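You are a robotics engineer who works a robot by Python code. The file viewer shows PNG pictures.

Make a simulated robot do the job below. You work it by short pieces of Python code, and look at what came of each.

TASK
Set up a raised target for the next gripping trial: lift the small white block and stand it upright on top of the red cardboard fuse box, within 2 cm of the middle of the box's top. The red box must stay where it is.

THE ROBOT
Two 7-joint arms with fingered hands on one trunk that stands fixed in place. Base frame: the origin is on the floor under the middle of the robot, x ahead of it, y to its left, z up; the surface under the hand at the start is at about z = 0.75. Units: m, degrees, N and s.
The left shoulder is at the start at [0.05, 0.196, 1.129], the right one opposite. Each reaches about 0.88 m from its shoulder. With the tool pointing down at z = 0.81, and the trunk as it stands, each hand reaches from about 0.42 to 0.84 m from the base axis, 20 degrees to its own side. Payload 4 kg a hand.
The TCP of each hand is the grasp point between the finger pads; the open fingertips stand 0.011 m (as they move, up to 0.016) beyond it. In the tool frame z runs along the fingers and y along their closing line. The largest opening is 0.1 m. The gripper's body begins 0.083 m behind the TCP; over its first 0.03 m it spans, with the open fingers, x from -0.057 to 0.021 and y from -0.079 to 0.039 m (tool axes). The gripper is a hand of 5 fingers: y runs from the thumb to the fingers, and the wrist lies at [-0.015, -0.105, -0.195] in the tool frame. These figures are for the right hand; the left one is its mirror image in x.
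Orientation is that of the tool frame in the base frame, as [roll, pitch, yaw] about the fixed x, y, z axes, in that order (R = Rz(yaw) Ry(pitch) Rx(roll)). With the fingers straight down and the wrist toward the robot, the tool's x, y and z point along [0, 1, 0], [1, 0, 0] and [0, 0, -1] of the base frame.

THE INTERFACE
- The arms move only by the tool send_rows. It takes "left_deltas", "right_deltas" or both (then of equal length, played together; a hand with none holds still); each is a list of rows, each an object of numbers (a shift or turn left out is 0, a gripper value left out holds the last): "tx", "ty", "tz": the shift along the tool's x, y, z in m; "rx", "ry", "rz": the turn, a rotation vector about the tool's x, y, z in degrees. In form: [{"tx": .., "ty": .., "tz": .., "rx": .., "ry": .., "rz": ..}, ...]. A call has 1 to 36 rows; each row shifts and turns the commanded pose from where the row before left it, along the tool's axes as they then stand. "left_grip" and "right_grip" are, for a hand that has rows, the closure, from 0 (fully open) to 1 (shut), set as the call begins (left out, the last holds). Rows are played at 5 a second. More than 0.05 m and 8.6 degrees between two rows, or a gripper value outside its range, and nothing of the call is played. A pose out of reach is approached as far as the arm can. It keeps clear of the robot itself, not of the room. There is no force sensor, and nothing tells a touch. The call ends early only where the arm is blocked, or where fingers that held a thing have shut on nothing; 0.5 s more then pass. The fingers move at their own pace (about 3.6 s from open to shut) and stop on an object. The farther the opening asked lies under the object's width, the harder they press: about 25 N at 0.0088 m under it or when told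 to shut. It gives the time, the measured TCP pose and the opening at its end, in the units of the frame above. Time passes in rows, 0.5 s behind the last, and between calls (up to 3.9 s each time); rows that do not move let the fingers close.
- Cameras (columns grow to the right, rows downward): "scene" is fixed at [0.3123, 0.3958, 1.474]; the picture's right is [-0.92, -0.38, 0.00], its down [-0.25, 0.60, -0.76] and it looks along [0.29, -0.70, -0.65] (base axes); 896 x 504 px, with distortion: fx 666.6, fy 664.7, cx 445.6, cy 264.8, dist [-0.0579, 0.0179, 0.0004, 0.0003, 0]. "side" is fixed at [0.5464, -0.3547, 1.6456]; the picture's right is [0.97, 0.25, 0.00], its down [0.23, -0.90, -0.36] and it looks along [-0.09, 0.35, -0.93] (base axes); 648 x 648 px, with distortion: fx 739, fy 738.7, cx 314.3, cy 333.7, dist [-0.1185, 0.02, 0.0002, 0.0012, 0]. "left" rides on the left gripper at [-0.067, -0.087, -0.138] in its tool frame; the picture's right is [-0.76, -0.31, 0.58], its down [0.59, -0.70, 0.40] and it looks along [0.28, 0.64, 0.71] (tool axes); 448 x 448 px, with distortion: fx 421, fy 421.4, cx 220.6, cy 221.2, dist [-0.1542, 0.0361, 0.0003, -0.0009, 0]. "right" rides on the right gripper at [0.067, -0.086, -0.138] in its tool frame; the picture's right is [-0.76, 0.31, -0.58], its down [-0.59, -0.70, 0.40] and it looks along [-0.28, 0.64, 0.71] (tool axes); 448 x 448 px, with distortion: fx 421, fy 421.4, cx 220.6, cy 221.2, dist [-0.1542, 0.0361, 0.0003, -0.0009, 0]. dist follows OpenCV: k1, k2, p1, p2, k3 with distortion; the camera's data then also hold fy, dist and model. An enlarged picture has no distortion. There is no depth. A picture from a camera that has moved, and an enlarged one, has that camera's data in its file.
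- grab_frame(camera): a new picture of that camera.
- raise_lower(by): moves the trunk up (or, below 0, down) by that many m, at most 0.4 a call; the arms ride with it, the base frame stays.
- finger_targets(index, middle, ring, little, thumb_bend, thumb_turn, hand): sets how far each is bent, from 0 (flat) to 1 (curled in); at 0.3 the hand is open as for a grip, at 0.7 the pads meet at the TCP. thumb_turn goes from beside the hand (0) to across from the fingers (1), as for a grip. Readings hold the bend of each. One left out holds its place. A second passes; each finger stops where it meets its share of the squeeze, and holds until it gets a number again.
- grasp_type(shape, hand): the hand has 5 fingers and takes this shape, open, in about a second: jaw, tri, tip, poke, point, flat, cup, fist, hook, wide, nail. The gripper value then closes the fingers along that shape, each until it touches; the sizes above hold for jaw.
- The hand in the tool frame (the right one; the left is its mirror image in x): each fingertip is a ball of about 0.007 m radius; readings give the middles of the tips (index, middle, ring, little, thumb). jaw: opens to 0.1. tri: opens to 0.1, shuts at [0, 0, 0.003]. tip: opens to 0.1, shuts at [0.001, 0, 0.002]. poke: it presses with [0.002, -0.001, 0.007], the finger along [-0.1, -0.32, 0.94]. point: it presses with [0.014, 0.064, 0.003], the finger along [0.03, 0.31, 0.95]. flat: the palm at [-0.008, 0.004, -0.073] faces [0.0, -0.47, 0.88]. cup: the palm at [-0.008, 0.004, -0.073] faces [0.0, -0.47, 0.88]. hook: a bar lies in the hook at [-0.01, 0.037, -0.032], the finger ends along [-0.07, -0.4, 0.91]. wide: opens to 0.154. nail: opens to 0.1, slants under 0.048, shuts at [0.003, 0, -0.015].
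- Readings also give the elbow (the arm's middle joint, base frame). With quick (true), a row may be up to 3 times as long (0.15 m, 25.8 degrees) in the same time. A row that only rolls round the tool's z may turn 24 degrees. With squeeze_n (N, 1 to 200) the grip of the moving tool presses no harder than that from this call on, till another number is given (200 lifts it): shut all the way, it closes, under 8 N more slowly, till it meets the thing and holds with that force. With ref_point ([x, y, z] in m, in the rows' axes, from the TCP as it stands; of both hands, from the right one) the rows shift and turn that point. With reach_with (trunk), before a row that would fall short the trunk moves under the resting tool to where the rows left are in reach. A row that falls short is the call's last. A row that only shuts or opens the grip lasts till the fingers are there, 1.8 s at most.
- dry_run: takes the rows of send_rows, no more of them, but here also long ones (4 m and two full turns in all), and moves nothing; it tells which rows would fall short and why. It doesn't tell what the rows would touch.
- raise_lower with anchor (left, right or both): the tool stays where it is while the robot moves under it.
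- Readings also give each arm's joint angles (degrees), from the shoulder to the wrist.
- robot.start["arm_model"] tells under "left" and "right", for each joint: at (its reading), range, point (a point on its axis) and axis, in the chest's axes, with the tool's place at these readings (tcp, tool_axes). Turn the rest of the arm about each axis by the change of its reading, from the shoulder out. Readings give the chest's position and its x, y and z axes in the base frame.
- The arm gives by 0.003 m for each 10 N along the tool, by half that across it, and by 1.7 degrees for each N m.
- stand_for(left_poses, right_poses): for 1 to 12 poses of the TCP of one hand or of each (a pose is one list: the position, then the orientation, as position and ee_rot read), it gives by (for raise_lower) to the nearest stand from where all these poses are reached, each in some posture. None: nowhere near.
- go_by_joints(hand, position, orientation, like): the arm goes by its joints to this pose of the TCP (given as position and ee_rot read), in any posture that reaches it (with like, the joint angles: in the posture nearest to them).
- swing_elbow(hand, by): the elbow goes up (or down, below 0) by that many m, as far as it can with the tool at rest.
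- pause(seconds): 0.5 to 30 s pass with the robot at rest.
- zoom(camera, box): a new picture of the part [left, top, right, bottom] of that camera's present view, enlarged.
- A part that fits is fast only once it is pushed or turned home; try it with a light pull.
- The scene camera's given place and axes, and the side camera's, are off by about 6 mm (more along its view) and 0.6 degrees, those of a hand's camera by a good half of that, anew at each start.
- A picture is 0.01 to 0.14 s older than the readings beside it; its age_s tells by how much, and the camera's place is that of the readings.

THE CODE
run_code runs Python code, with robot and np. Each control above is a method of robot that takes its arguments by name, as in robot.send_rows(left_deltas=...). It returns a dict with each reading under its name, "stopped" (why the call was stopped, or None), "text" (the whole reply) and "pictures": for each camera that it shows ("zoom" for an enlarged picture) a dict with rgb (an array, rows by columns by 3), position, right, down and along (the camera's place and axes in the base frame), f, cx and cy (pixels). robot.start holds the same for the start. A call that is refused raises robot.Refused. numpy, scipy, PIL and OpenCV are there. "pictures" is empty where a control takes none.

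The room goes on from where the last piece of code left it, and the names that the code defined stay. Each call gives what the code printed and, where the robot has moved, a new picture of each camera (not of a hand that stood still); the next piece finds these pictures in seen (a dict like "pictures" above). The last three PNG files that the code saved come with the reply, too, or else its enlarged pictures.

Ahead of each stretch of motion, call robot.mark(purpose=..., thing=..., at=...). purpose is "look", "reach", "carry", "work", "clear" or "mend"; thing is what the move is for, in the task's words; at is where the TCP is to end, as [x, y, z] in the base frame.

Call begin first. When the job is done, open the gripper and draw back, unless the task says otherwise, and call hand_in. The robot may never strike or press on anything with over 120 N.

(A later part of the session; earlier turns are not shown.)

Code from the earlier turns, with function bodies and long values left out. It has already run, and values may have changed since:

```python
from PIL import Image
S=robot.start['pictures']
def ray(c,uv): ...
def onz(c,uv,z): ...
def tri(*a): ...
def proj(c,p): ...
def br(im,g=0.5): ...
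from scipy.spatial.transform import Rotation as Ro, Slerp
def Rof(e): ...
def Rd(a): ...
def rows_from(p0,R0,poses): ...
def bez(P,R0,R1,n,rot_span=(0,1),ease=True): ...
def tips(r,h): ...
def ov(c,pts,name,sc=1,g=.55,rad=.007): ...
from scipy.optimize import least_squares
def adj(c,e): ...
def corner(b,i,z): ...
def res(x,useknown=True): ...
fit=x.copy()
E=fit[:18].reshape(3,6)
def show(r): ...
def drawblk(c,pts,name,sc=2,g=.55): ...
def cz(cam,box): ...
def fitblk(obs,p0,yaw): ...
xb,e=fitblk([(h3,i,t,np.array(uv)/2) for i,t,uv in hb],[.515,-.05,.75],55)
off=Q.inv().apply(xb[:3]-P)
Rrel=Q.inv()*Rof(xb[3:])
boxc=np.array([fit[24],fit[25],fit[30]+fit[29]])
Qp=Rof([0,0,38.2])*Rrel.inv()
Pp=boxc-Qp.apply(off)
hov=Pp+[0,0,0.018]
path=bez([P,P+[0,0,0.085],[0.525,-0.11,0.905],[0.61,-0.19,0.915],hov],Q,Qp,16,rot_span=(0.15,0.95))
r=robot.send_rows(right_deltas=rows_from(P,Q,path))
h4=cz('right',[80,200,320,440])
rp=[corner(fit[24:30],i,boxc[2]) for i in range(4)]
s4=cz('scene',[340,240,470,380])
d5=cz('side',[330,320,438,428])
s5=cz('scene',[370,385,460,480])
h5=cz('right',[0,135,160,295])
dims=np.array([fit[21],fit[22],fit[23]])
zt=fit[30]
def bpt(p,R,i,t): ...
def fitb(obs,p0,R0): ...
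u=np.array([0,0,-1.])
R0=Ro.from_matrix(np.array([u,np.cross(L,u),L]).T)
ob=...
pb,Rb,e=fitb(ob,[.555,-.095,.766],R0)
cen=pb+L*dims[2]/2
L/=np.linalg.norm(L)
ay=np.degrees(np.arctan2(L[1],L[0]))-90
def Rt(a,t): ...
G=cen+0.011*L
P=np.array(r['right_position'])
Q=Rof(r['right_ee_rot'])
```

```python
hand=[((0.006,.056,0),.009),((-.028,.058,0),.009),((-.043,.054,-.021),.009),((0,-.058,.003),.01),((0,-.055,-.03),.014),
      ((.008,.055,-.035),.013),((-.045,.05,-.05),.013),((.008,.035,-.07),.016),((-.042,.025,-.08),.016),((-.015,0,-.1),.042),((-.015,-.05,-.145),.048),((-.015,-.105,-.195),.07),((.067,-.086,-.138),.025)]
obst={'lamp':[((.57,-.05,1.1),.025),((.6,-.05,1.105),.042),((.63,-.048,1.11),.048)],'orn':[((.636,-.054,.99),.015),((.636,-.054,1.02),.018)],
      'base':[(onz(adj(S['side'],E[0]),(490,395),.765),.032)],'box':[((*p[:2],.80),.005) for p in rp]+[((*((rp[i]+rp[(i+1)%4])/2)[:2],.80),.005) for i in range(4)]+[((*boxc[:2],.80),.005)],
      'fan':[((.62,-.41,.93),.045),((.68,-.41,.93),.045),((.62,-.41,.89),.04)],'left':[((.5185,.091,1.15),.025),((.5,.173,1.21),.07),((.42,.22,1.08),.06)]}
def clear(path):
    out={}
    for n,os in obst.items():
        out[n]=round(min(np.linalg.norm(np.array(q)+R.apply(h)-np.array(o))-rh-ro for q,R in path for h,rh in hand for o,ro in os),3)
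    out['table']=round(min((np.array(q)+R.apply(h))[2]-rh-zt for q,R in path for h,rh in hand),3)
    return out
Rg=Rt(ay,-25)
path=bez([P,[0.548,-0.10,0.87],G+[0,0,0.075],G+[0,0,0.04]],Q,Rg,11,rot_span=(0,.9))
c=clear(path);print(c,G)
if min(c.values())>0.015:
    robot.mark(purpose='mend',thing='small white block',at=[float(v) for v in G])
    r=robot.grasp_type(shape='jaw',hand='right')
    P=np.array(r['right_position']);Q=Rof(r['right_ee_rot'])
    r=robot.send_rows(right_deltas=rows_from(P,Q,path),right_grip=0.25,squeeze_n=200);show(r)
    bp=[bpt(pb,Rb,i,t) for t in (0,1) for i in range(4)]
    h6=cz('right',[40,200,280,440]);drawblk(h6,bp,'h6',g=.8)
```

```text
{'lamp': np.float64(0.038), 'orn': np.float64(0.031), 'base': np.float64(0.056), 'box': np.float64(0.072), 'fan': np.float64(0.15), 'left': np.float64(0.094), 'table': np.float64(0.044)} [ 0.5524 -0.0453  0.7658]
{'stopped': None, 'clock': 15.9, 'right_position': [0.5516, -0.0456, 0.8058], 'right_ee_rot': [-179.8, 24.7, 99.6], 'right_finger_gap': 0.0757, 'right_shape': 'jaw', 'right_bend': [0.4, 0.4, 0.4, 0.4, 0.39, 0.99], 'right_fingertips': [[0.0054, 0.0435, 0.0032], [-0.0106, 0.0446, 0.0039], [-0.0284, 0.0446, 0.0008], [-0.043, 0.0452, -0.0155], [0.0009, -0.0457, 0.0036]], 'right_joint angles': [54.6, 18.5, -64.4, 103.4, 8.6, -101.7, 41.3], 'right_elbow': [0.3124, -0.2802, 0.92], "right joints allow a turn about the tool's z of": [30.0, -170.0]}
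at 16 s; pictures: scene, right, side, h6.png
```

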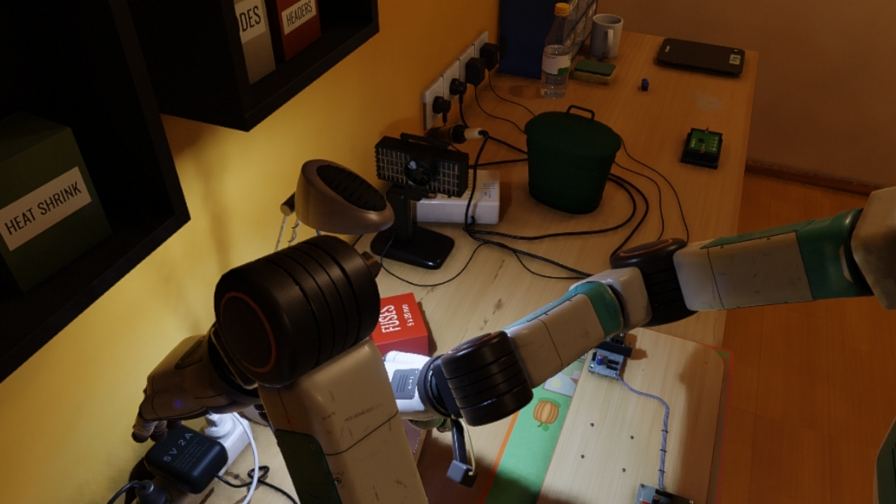

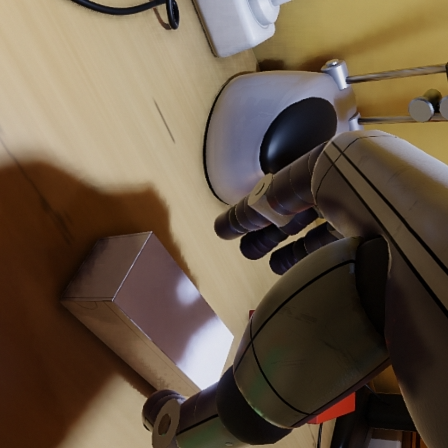

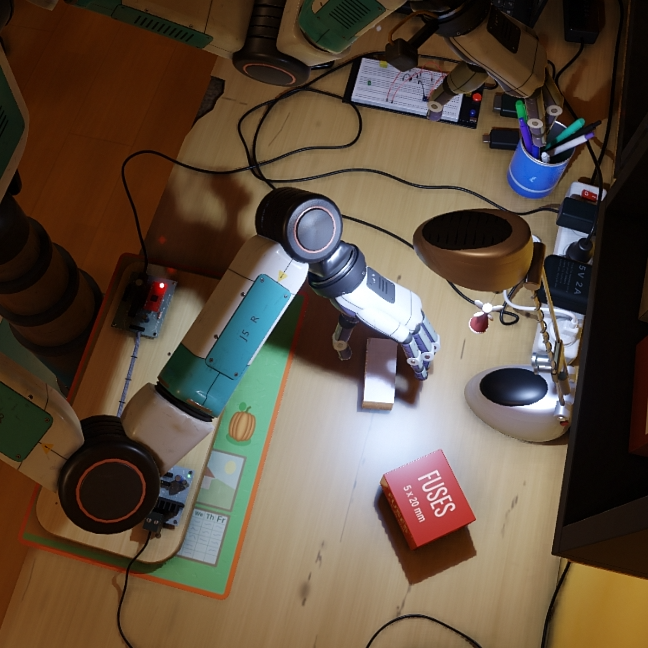

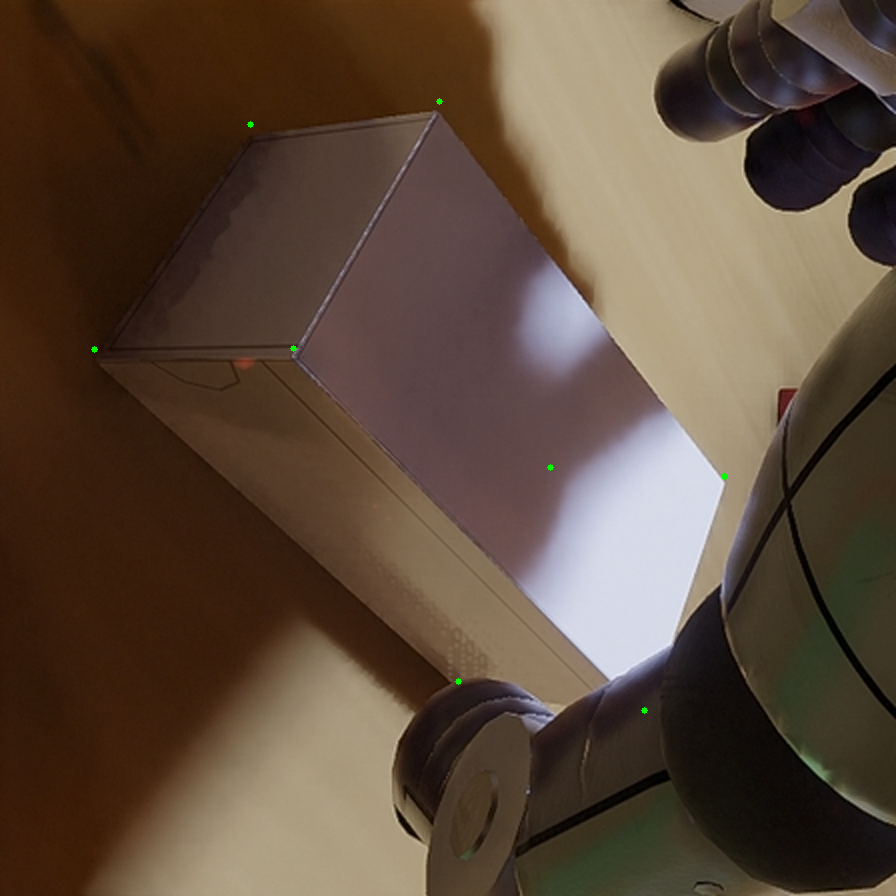

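```python
cs=adj(S['side'],E[0]);cc=adj(S['scene'],E[1])
print(tri((cs,(183,507)),(cc,(595,338))),tri((cs,(141,493)),(cc,(632,346))))
s6=cz('scene',[540,220,720,390]);drawblk(s6,[r['right_elbow']],'s6',1)
ob=[(h6,i,t,np.array(uv)/2) for i,t,uv in [(2,1,(438,111)),(1,1,(251,137)),(0,1,(96,360)),(3,1,(296,357)),(2,0,(725,484))]]
pb2,Rb2,e=fitb(ob,pb,Rb);print(pb2,pb2+Rb2.apply([0,0,dims[2]/2]),e)
```

```text
(array([ 0.3696, -0.2801,  0.7916]), [0.0004, 0.0004]) (array([ 0.3184, -0.2782,  0.7978]), [0.0006, 0.0006])
[ 0.5604 -0.0984  0.7669] [ 0.5538 -0.0576  0.7667] [ 0.0985  0.0065 -0.0455 -0.0561  0.0716  0.1046 -0.0917 -0.0544 -0.0319
 -0.0013]
at 16 s; pictures: s6.png
```

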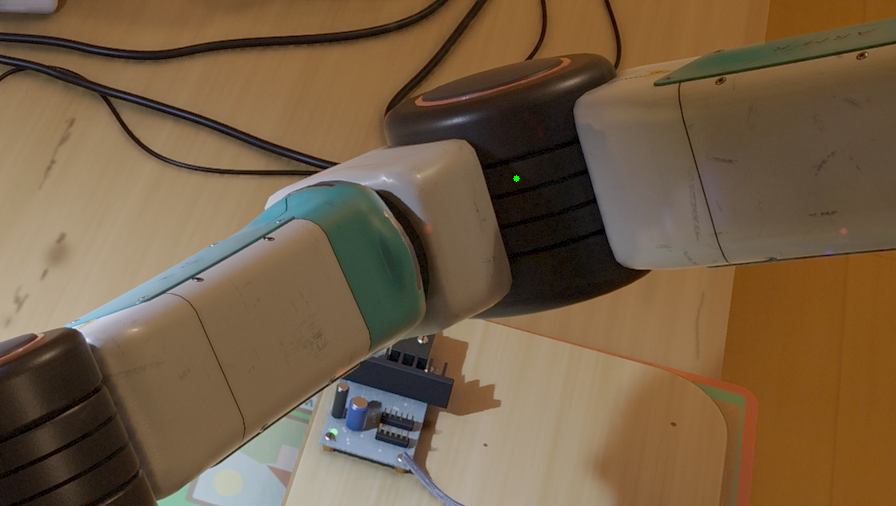

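```python
P=np.array(r['right_position']);Q=Rof(r['right_ee_rot'])
G=np.array([0.5538,-0.0572,0])+0.011*L;G[2]=zt+0.0168
path=bez([P,G],Q,Rg,5)
r=robot.send_rows(right_deltas=rows_from(P,Q,path),right_grip=0.4);show(r)
if r['stopped'] is None:
    r=robot.send_rows(right_deltas=[{}],right_grip=1.0);show(r)
    bp=[bpt(pb2,Rb2,i,t) for t in (0,1) for i in range(4)]
    h7=cz('right',[60,180,320,440]);drawblk(h7,bp,'h7',g=.6)
    d7=cz('side',[320,310,450,440]);drawblk(d7,bp,'d7',1.5,g=.8)
```

```text
{'stopped': None, 'clock': 17.3, 'right_position': [0.5524, -0.0481, 0.7655], 'right_ee_rot': [-179.9, 25.2, 99.5], 'right_finger_gap': 0.0615, 'right_shape': 'jaw', 'right_bend': [0.45, 0.47, 0.46, 0.47, 0.46, 1.0], 'right_fingertips': [[0.0067, 0.0367, 0.0041], [-0.0117, 0.0363, 0.0039], [-0.0279, 0.038, 0.0009], [-0.0432, 0.0383, -0.0146], [-0.0001, -0.0364, 0.0037]], 'right_joint angles': [52.3, 19.0, -67.0, 100.0, 6.2, -96.9, 43.4], 'right_elbow': [0.3057, -0.2832, 0.909], "right joints allow a turn about the tool's z of": [80.0, -160.0]}
{'stopped': None, 'clock': 20.2, 'right_position': [0.5525, -0.0483, 0.7659], 'right_ee_rot': [-179.9, 25.2, 99.5], 'right_finger_gap': 0.028, 'right_shape': 'jaw', 'right_bend': [0.56, 0.58, 0.6, 0.6, 0.57, 1.0], 'right_fingertips': [[0.0044, 0.0248, 0.0041], [-0.0122, 0.021, 0.0051], [-0.0262, 0.0198, -0.0009], [-0.0427, 0.0208, -0.0111], [0.0016, -0.0226, 0.0017]], 'right_joint angles': [52.4, 19.0, -67.0, 100.1, 6.2, -96.9, 43.3], 'right_elbow': [0.2994, -0.2835, 0.9095], "right joints allow a turn about the tool's z of": [80.0, -160.0]}
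at 20 s; pictures: scene, right, side, h7.png, d7.png
```

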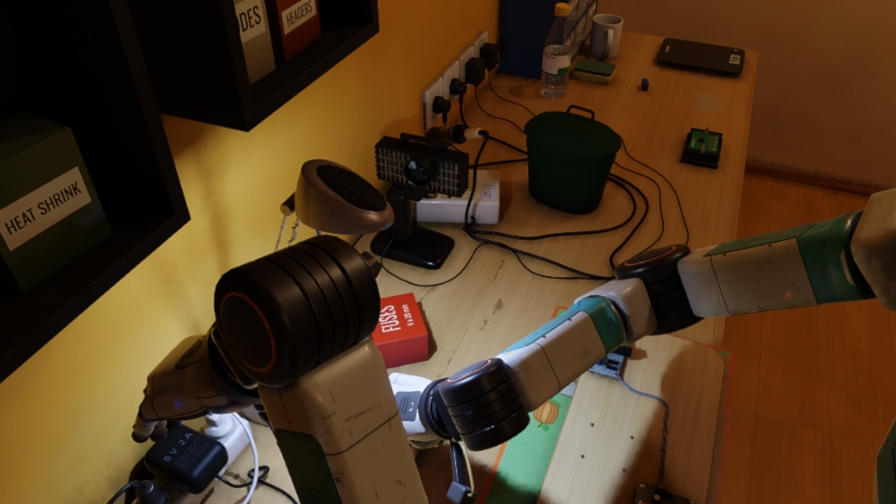

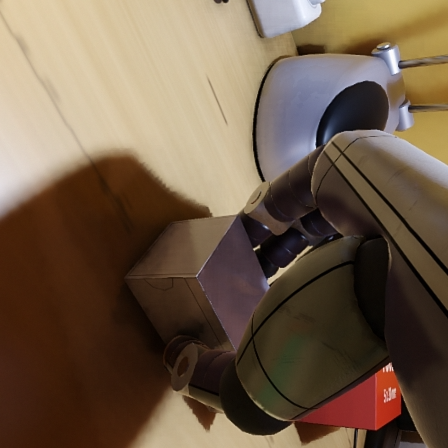

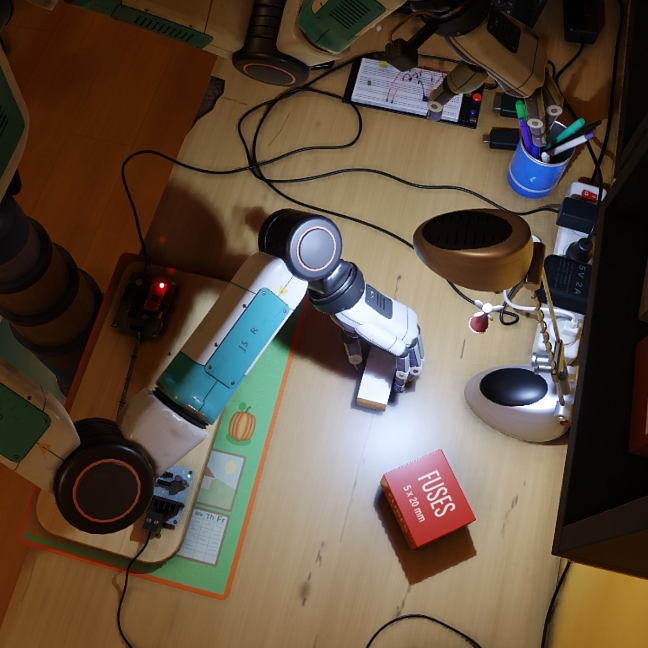

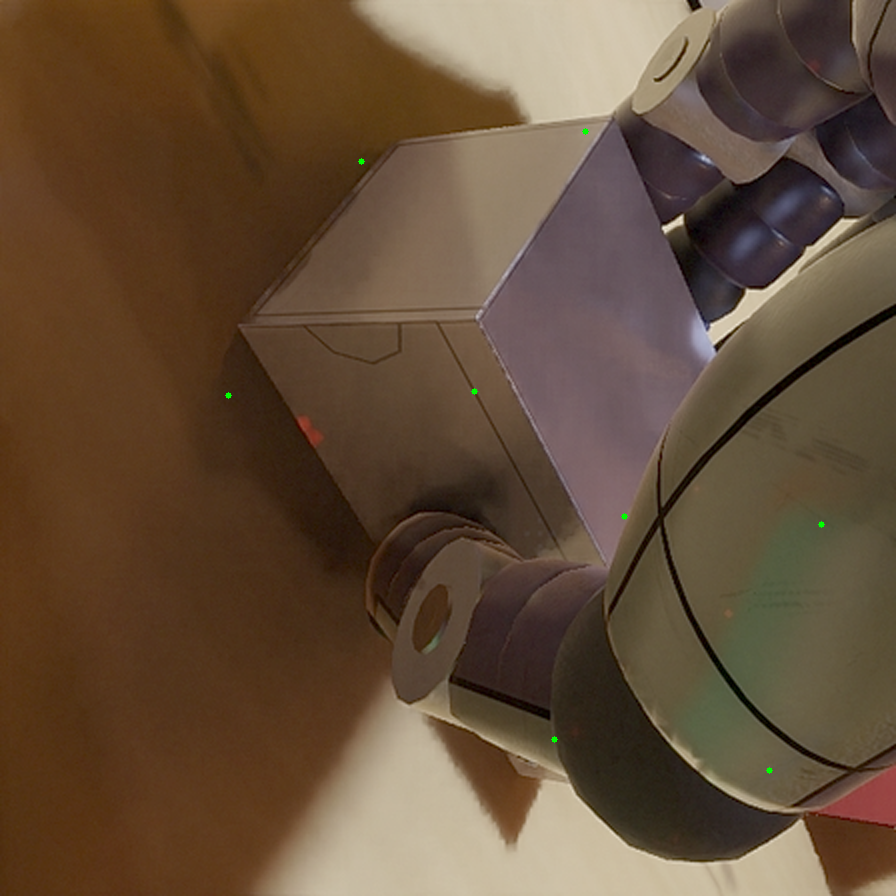

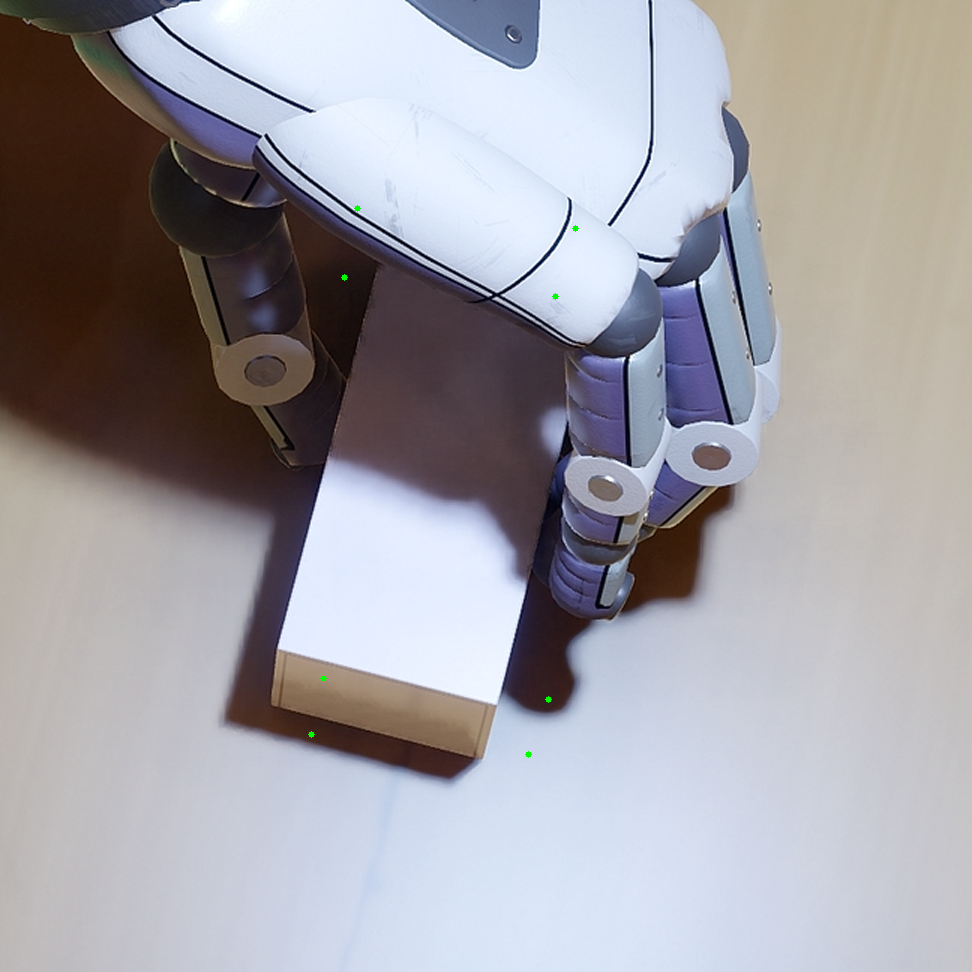

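```python
def inhand(r,p,R):
    P=np.array(r['right_position']);Q=Rof(r['right_ee_rot'])
    return Q.inv().apply(p-P),Q.inv()*R
ob=[(h7,i,t,np.array(uv)/2) for i,t,uv in [(2,1,(614,115)),(1,1,(396,142)),(0,1,(239,326)),(3,1,(479,319))]]+[(d7,i,t,np.array(uv)/1.5) for i,t,uv in [(3,0,(278,649)),(2,0,(498,705)),(1,0,(483,760)),(0,0,(271,704))]]
p3,R3,e=fitb(ob,pb2,Rb2);o3,Rr3=inhand(r,p3,R3);print(p3,R3.as_matrix(),e,o3)
P=np.array(r['right_position']);Q=Rof(r['right_ee_rot'])
robot.mark(purpose='carry',thing='small white block',at=[float(v) for v in boxc+[0,0,.052]])
r=robot.send_rows(right_deltas=rows_from(P,Q,bez([P,P+[0,0,.02]],Q,Q,4)));show(r)
P=np.array(r['right_position']);Q=Rof(r['right_ee_rot'])
bp=[bpt(P+Q.apply(o3),Q*Rr3,i,t) for t in (0,1) for i in range(4)]
h8=cz('right',[60,180,320,440]);drawblk(h8,bp,'h8',g=.6)
d8=cz('side',[320,310,450,440]);drawblk(d8,bp,'d8',1.5,g=.8)
```

```text
[ 0.5526 -0.0982  0.7666] [[ 0.0156 -0.9998  0.012 ]
 [ 0.0008  0.012   0.9999]
 [-0.9999 -0.0156  0.001 ]] [-0.0314 -0.0414 -0.0438 -0.0982  0.0596  0.0343  0.0267 -0.013   0.0412
 -0.0224 -0.1182 -0.0184 -0.0501 -0.0775  0.0145  0.1919] [-0.0449 -0.0081  0.0203]
{'stopped': None, 'clock': 21.5, 'right_position': [0.5506, -0.0479, 0.7859], 'right_ee_rot': [-179.9, 25.2, 99.5], 'right_finger_gap': 0.0276, 'right_shape': 'jaw', 'right_bend': [0.57, 0.58, 0.6, 0.61, 0.57, 1.0], 'right_fingertips': [[0.0051, 0.0245, 0.0039], [-0.0103, 0.0212, 0.0052], [-0.027, 0.0217, 0.0001], [-0.0427, 0.0208, -0.0111], [0.002, -0.023, 0.0038]], 'right_joint angles': [53.5, 18.9, -65.9, 102.0, 7.3, -99.5, 42.3], 'right_elbow': [0.3067, -0.2822, 0.9144], "right joints allow a turn about the tool's z of": [80.0, -170.0]}
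at 21 s; pictures: scene, right, side, h8.png, d8.png
```

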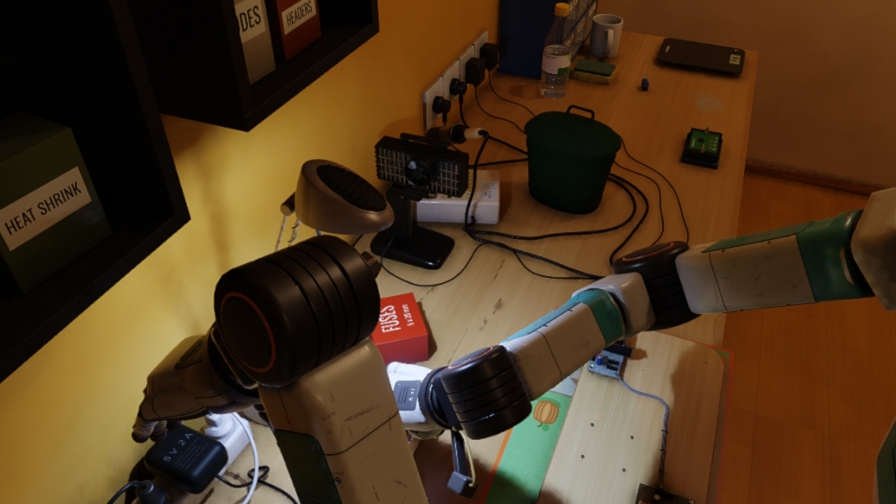

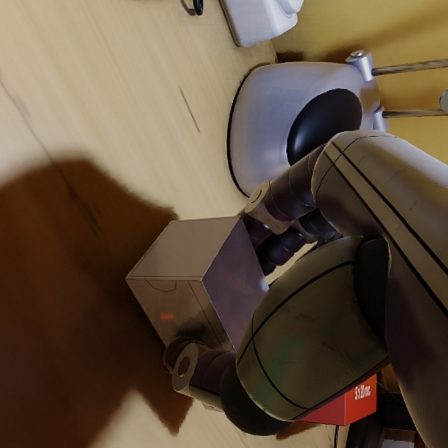

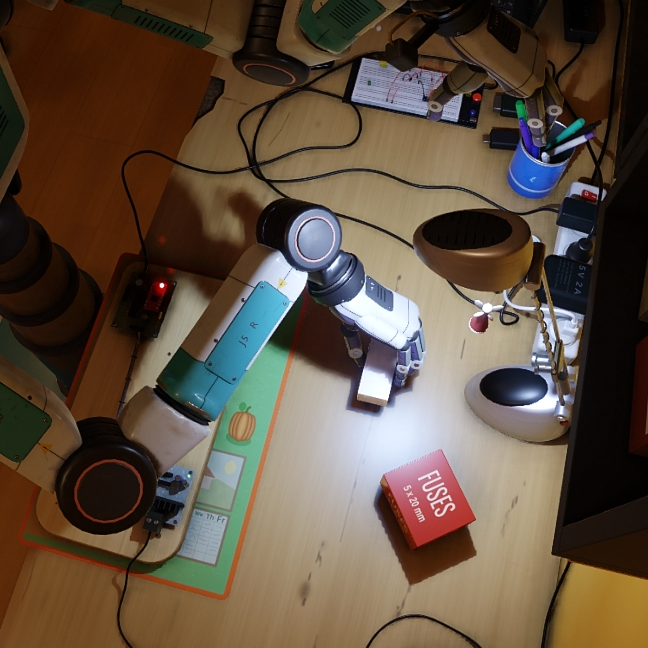

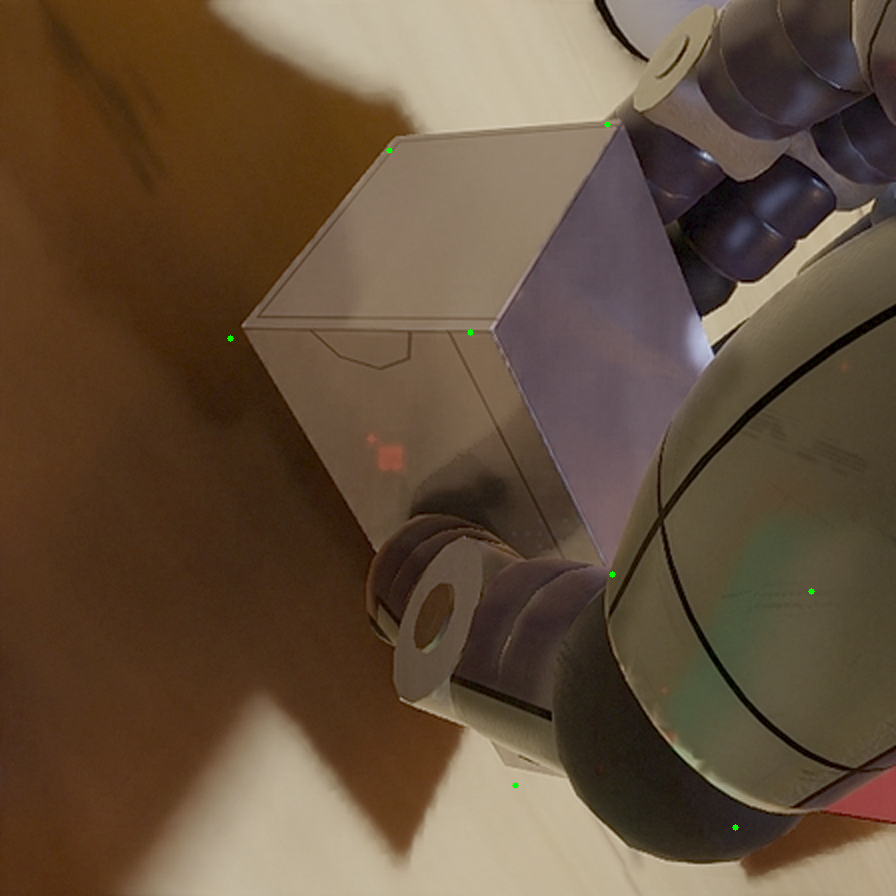

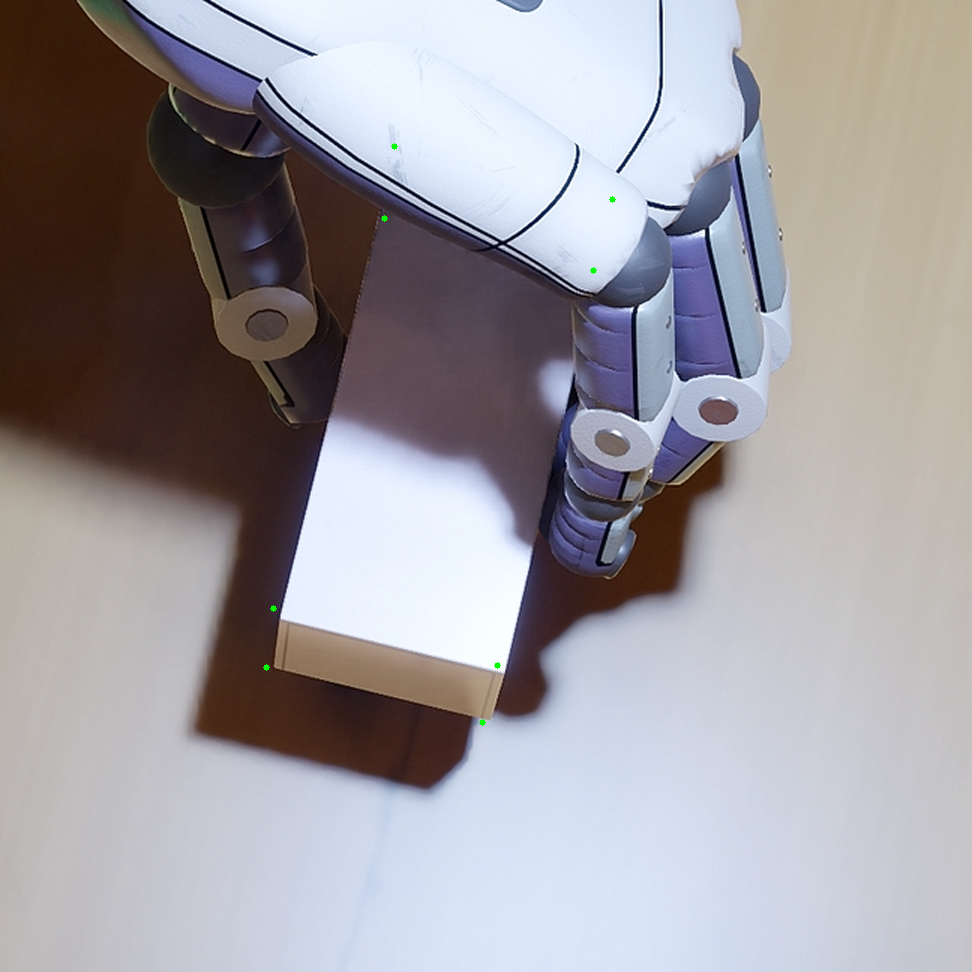

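```python
ob=[(h8,i,t,np.array(uv)/2) for i,t,uv in [(2,1,(621,119)),(1,1,(396,137)),(0,1,(243,329)),(3,1,(493,331))]]+[(d8,i,t,np.array(uv)/1.5) for i,t,uv in [(3,0,(280,620)),(2,0,(504,672)),(1,0,(491,720)),(0,0,(274,668))]]
p4,R4,e=fitb(ob,p3,R3);o4,Rr4=inhand(r,p4,R4);print(p4,R4.as_matrix(),e,o4)
print('rot in tool',(Rr4*Rr3.inv()).as_rotvec(degrees=True))
zz=robot.zoom(camera='right',box=[60,180,320,440]);print(zz['text'][:300])
a=zz['pictures']['zoom'];print(a['position'],h8['position'],a['age_s'])
im=np.dstack([br(a['rgb'],.6)[...,1],br(h8['rgb'],.6)[...,1],br(h8['rgb'],.6)[...,1]])
Image.fromarray(im).resize((896,896),Image.BICUBIC).save('diff.png')
```

```text
[ 0.5521 -0.0974  0.7844] [[ 0.0073 -1.      0.0023]
 [ 0.05    0.0027  0.9987]
 [-0.9987 -0.0072  0.05  ]] [ 0.2294  0.3358  0.0307  0.2424 -0.2373 -0.135  -0.0751  0.0347  0.2506
 -0.3383  0.1755  0.2319 -0.0823  0.0498  0.1315 -0.2352] [-0.0437 -0.0067  0.0223]
rot in tool [-0.2485  2.8486 -0.5138]
1.62 times; it has an f, cx and cy of its own
[0.4471 0.056  0.8821] [0.449  0.0582 0.884 ] 0.025
at 21 s; pictures: diff.png
```

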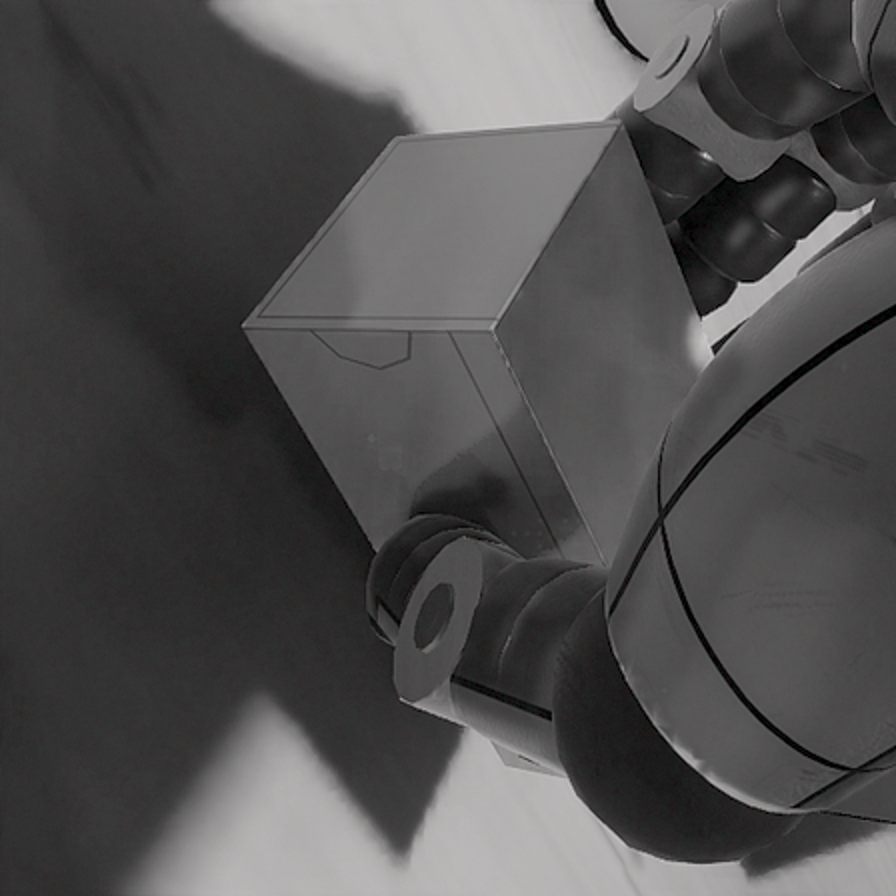

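```python
r=robot.pause(seconds=1.0);show(r)
h9=cz('right',[60,180,320,440])
im=np.dstack([br(h9['rgb'],.6)[...,1],br(h8['rgb'],.6)[...,1],br(h8['rgb'],.6)[...,1]])
Image.fromarray(im).resize((896,896),Image.BICUBIC).save('diff.png')
```

```text
{'stopped': None, 'clock': 22.5, 'right_position': [0.5507, -0.0478, 0.7858], 'right_ee_rot': [-179.9, 25.2, 99.5], 'right_finger_gap': 0.028, 'right_shape': 'jaw', 'right_bend': [0.57, 0.58, 0.6, 0.61, 0.57, 1.0], 'right_fingertips': [[0.0059, 0.0238, 0.0027], [-0.01, 0.0223, 0.0049], [-0.027, 0.0217, 0.0001], [-0.0427, 0.0208, -0.0111], [0.0007, -0.0227, 0.0028]], 'right_joint angles': [53.5, 18.8, -65.9, 101.9, 7.3, -99.5, 42.3], 'right_elbow': [0.3067, -0.2822, 0.9144]}
at 22 s; pictures: scene, side, diff.png
```

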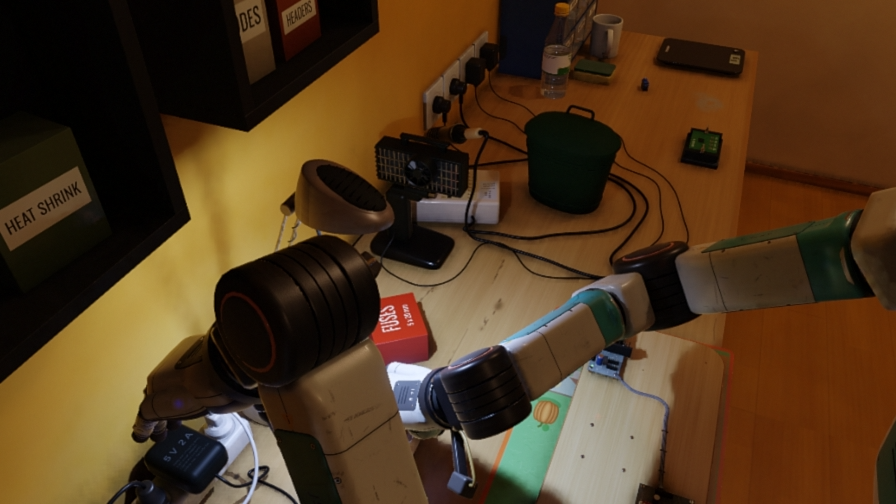

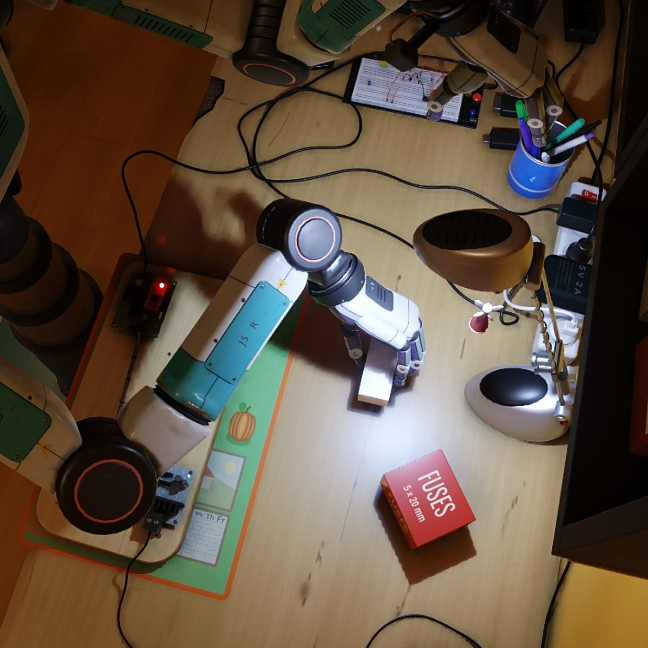

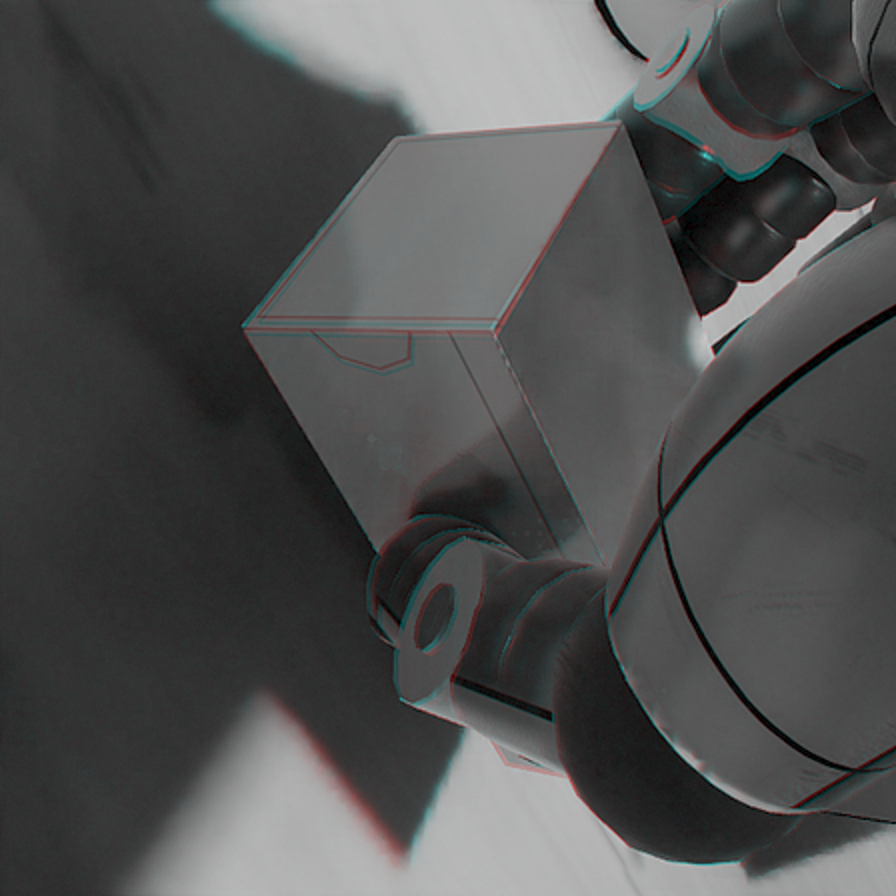

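```python
P=np.array(r['right_position']);Q=Rof(r['right_ee_rot'])
def placeQ(Rr,yaw):
    Q0=Rr.inv();y=Q0.apply([0,1,0]);return Ro.from_euler('z',yaw-np.degrees(np.arctan2(y[1],y[0])),degrees=True)*Q0
Qp=placeQ(Rr4,-25);Pp=boxc-Qp.apply(o4);print(Pp,Qp.as_matrix(),'wrist',Pp+Qp.apply([-.015,-.105,-.195]))
hov=Pp+[0,0,0.016]
path=bez([P,P+[0,0,0.09],[0.555,-0.10,0.89],[0.61,-0.19,0.90],hov],Q,Qp,18,rot_span=(0.0,1.0))
rows=rows_from(P,Q,path)
mr=max(np.linalg.norm([w['rx'],w['ry'],w['rz']]) for w in rows);print(mr)
for q,R in path:
    cs_=np.array([bpt(q+R.apply(o4),R*Rr4,i,t) for t in (0,1) for i in range(4)]);print(q,cs_[cs_[:,2].argmin()])
c=clear(path);print(c)
dr=robot.dry_run(right_deltas=rows)['text'];print(dr)
if min(c.values())>0.015 and mr<8.5 and dr.startswith('every'):
    robot.mark(purpose='carry',thing='small white block',at=[float(v) for v in Pp])
    r=robot.send_rows(right_deltas=rows);show(r)
    P=np.array(r['right_position']);Q=Rof(r['right_ee_rot'])
    bp=[bpt(P+Q.apply(o4),Q*Rr4,i,t) for t in (0,1) for i in range(4)]
    h10=cz('right',[60,180,320,440]);drawblk(h10,bp+rp,'h10',g=.9)
    d10=cz('side',[370,435,500,565]);drawblk(d10,bp+rp,'d10',1.5,g=.9)
    s10=cz('scene',[345,240,455,350]);drawblk(s10,bp+rp,'s10',1.5,g=.8)
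```

```text
[ 0.6407 -0.1976  0.8537] [[ 0.0663  0.8937  0.4438]
 [ 0.4892 -0.4167  0.7662]
 [ 0.8697  0.1663 -0.4648]] wrist [ 0.4593 -0.3106  0.9138]
6.855849664704456
[ 0.5507 -0.0479  0.7908] [ 0.5337 -0.0957  0.7708]
[ 0.5507 -0.0482  0.7988] [ 0.5334 -0.0949  0.7763]
[ 0.5509 -0.0494  0.8094] [ 0.5332 -0.0942  0.7836]
[ 0.5513 -0.052   0.8221] [ 0.5333 -0.0942  0.7925]
[ 0.5523 -0.0569  0.836 ] [ 0.5341 -0.0958  0.8024]
[ 0.5544 -0.065   0.85  ] [ 0.5361 -0.1     0.8122]
[ 0.5581 -0.0766  0.8624] [ 0.5399 -0.1069  0.8207]
[ 0.5634 -0.0909  0.8723] [ 0.5456 -0.1159  0.827 ]
[ 0.5701 -0.1067  0.8793] [ 0.553  -0.1259  0.8311]
[ 0.578  -0.1228  0.8839] [ 0.5617 -0.1359  0.8335]
[ 0.5868 -0.1386  0.8865] [ 0.5715 -0.1456  0.8345]
[ 0.596  -0.1534  0.8873] [ 0.5819 -0.1544  0.8346]
[ 0.6054 -0.1667  0.8867] [ 0.5926 -0.1621  0.8338]
[ 0.6148 -0.178   0.8846] [ 0.6031 -0.1683  0.8321]
[ 0.6235 -0.1869  0.8814] [ 0.6131 -0.1729  0.8296]
[ 0.6312 -0.193   0.8772] [ 0.6217 -0.1755  0.8264]
[ 0.6371 -0.1963  0.873 ] [ 0.6284 -0.1763  0.8229]
[ 0.6407 -0.1976  0.8697] [ 0.6325 -0.1759  0.8202]
{'lamp': np.float64(0.069), 'orn': np.float64(0.047), 'base': np.float64(0.051), 'box': np.float64(0.043), 'fan': np.float64(0.047), 'left': np.float64(0.115), 'table': np.float64(0.028)}
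every row is in reach
right fingertips at the last pose, as now bent (base frame): [[0.665, -0.202, 0.878], [0.663, -0.207, 0.863], [0.659, -0.219, 0.85], [0.653, -0.235, 0.841], [0.623, -0.185, 0.866]]
{'stopped': None, 'clock': 26.6, 'right_position': [0.643, -0.1971, 0.871], 'right_ee_rot': [159.7, -60.7, 82.6], 'right_finger_gap': 0.0277, 'right_shape': 'jaw', 'right_bend': [0.57, 0.58, 0.6, 0.61, 0.57, 1.0], 'right_fingertips': [[0.0061, 0.0246, 0.0041], [-0.0116, 0.021, 0.0051], [-0.027, 0.0217, 0.0001], [-0.0427, 0.0208, -0.0111], [-0.0004, -0.0241, 0.0033]], 'right_joint angles': [23.2, 38.5, -17.8, 100.6, 43.8, -29.1, 63.3], 'right_elbow': [0.1611, -0.4021, 0.8768], "right joints allow a turn about the tool's z of": [160.0, -20.0]}
at 27 s; pictures: scene, right, side, h10.png, d10.png, s10.png
```

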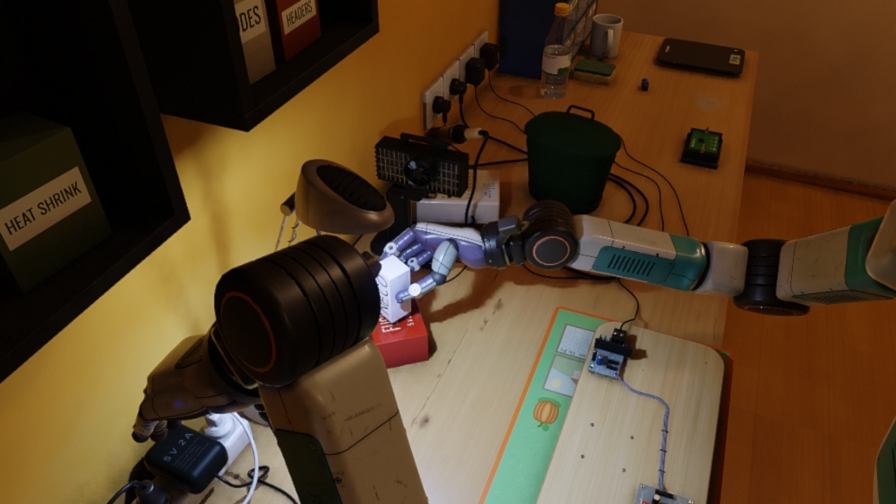

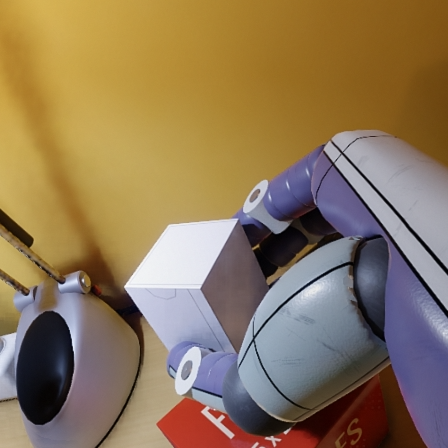

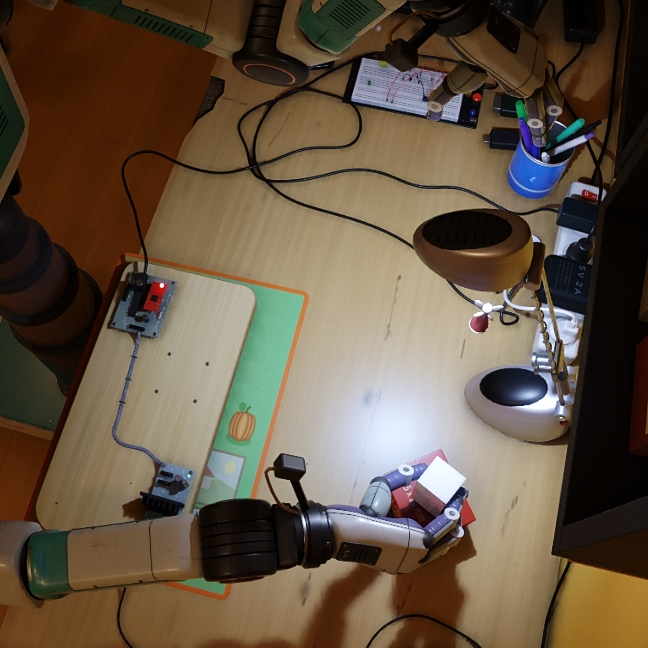

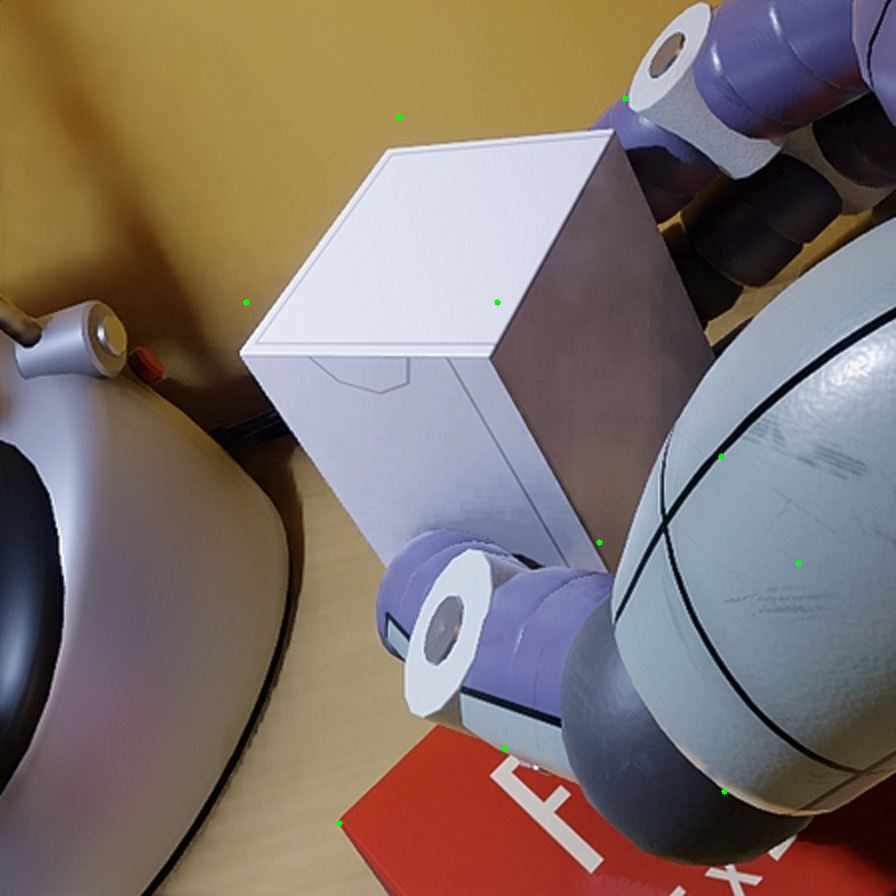

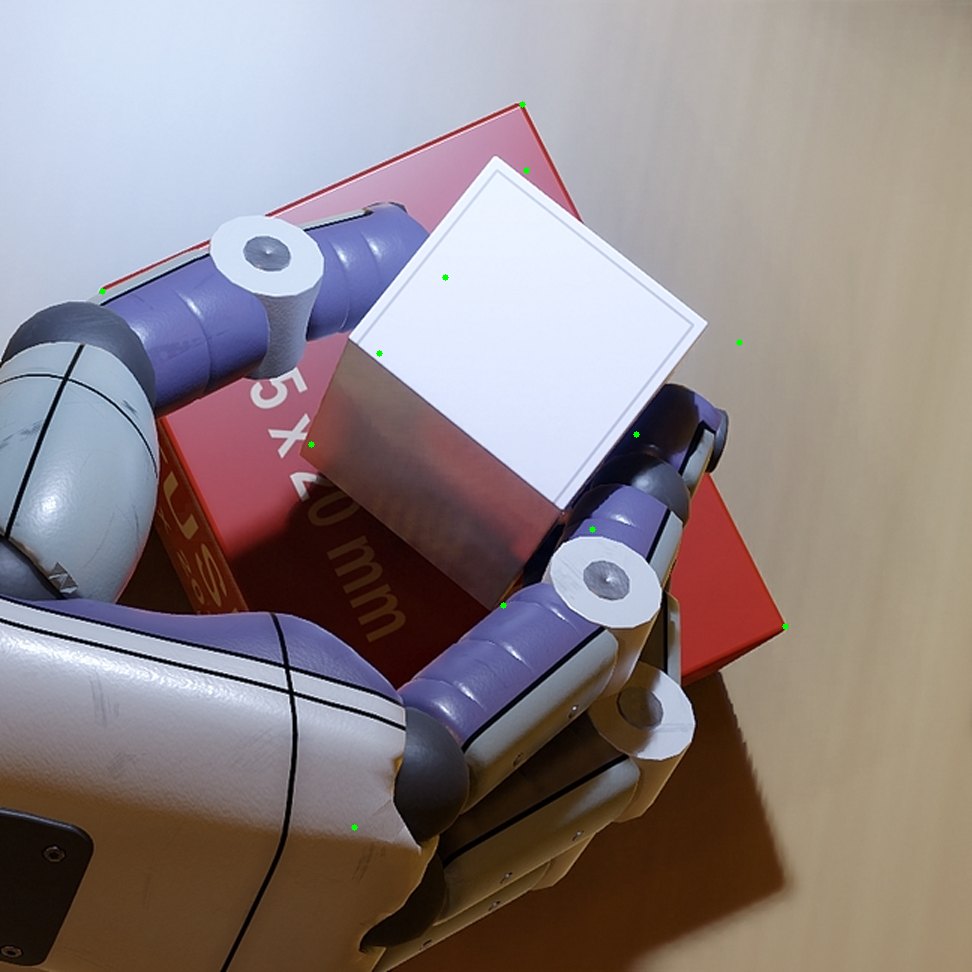

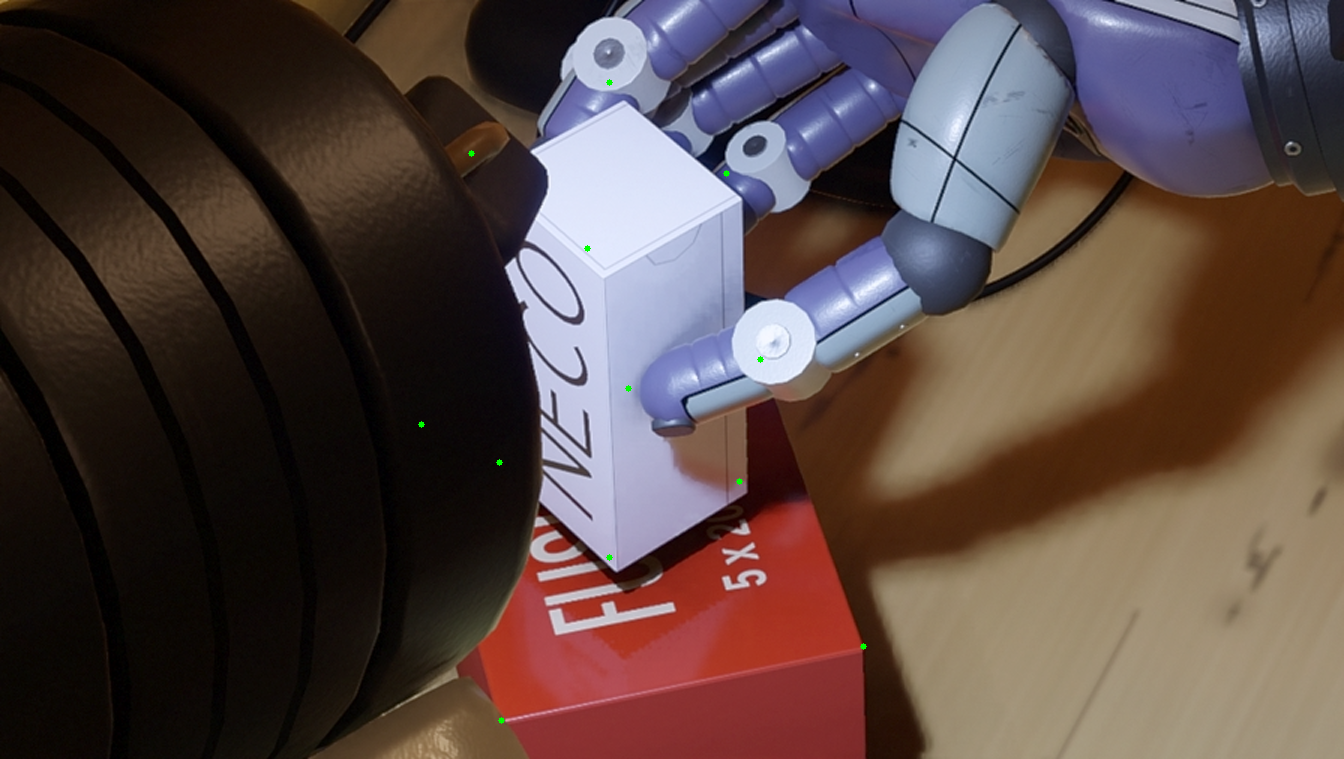

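```python
obf=[(d10,i,t,np.array(uv)/1.5) for i,t,uv in [(0,1,(495,156)),(1,1,(708,324)),(2,1,(561,511)),(3,1,(349,339)),(3,0,(301,453))]]+[(s10,i,t,np.array(uv)/1.5) for i,t,uv in [(0,1,(605,278)),(3,1,(742,198)),(2,1,(623,101)),(0,0,(618,571)),(3,0,(747,492))]]
obh=[(h10,i,t,np.array(uv)/2) for i,t,uv in [(2,1,(614,129)),(1,1,(387,149)),(0,1,(240,355)),(3,1,(492,358))]]
for ob in (obf+obh,obf):
    p5,R5,e=fitb(ob,P+Q.apply(o4),Q*Rr4);print(p5,p5-boxc,R5.as_euler('xyz',degrees=True),R5.apply([0,0,1]),np.abs(e).max())
o5,Rr5=inhand(r,p5,R5);print(o5)
```

```text
[ 0.6432 -0.1993  0.8189] [ 0.0015 -0.0001  0.0147] [-2.9631  0.4401 64.1427] [-0.0432  0.0294  0.9986] 0.5019540370648415
[ 0.6432 -0.1994  0.8184] [ 0.0015 -0.0002  0.0142] [-2.9835  0.4688 64.084 ] [-0.0432  0.0301  0.9986] 0.37208582714322946
[-0.0469 -0.0078  0.0225]
at 27 s; pictures: none, as the robot has not moved
```

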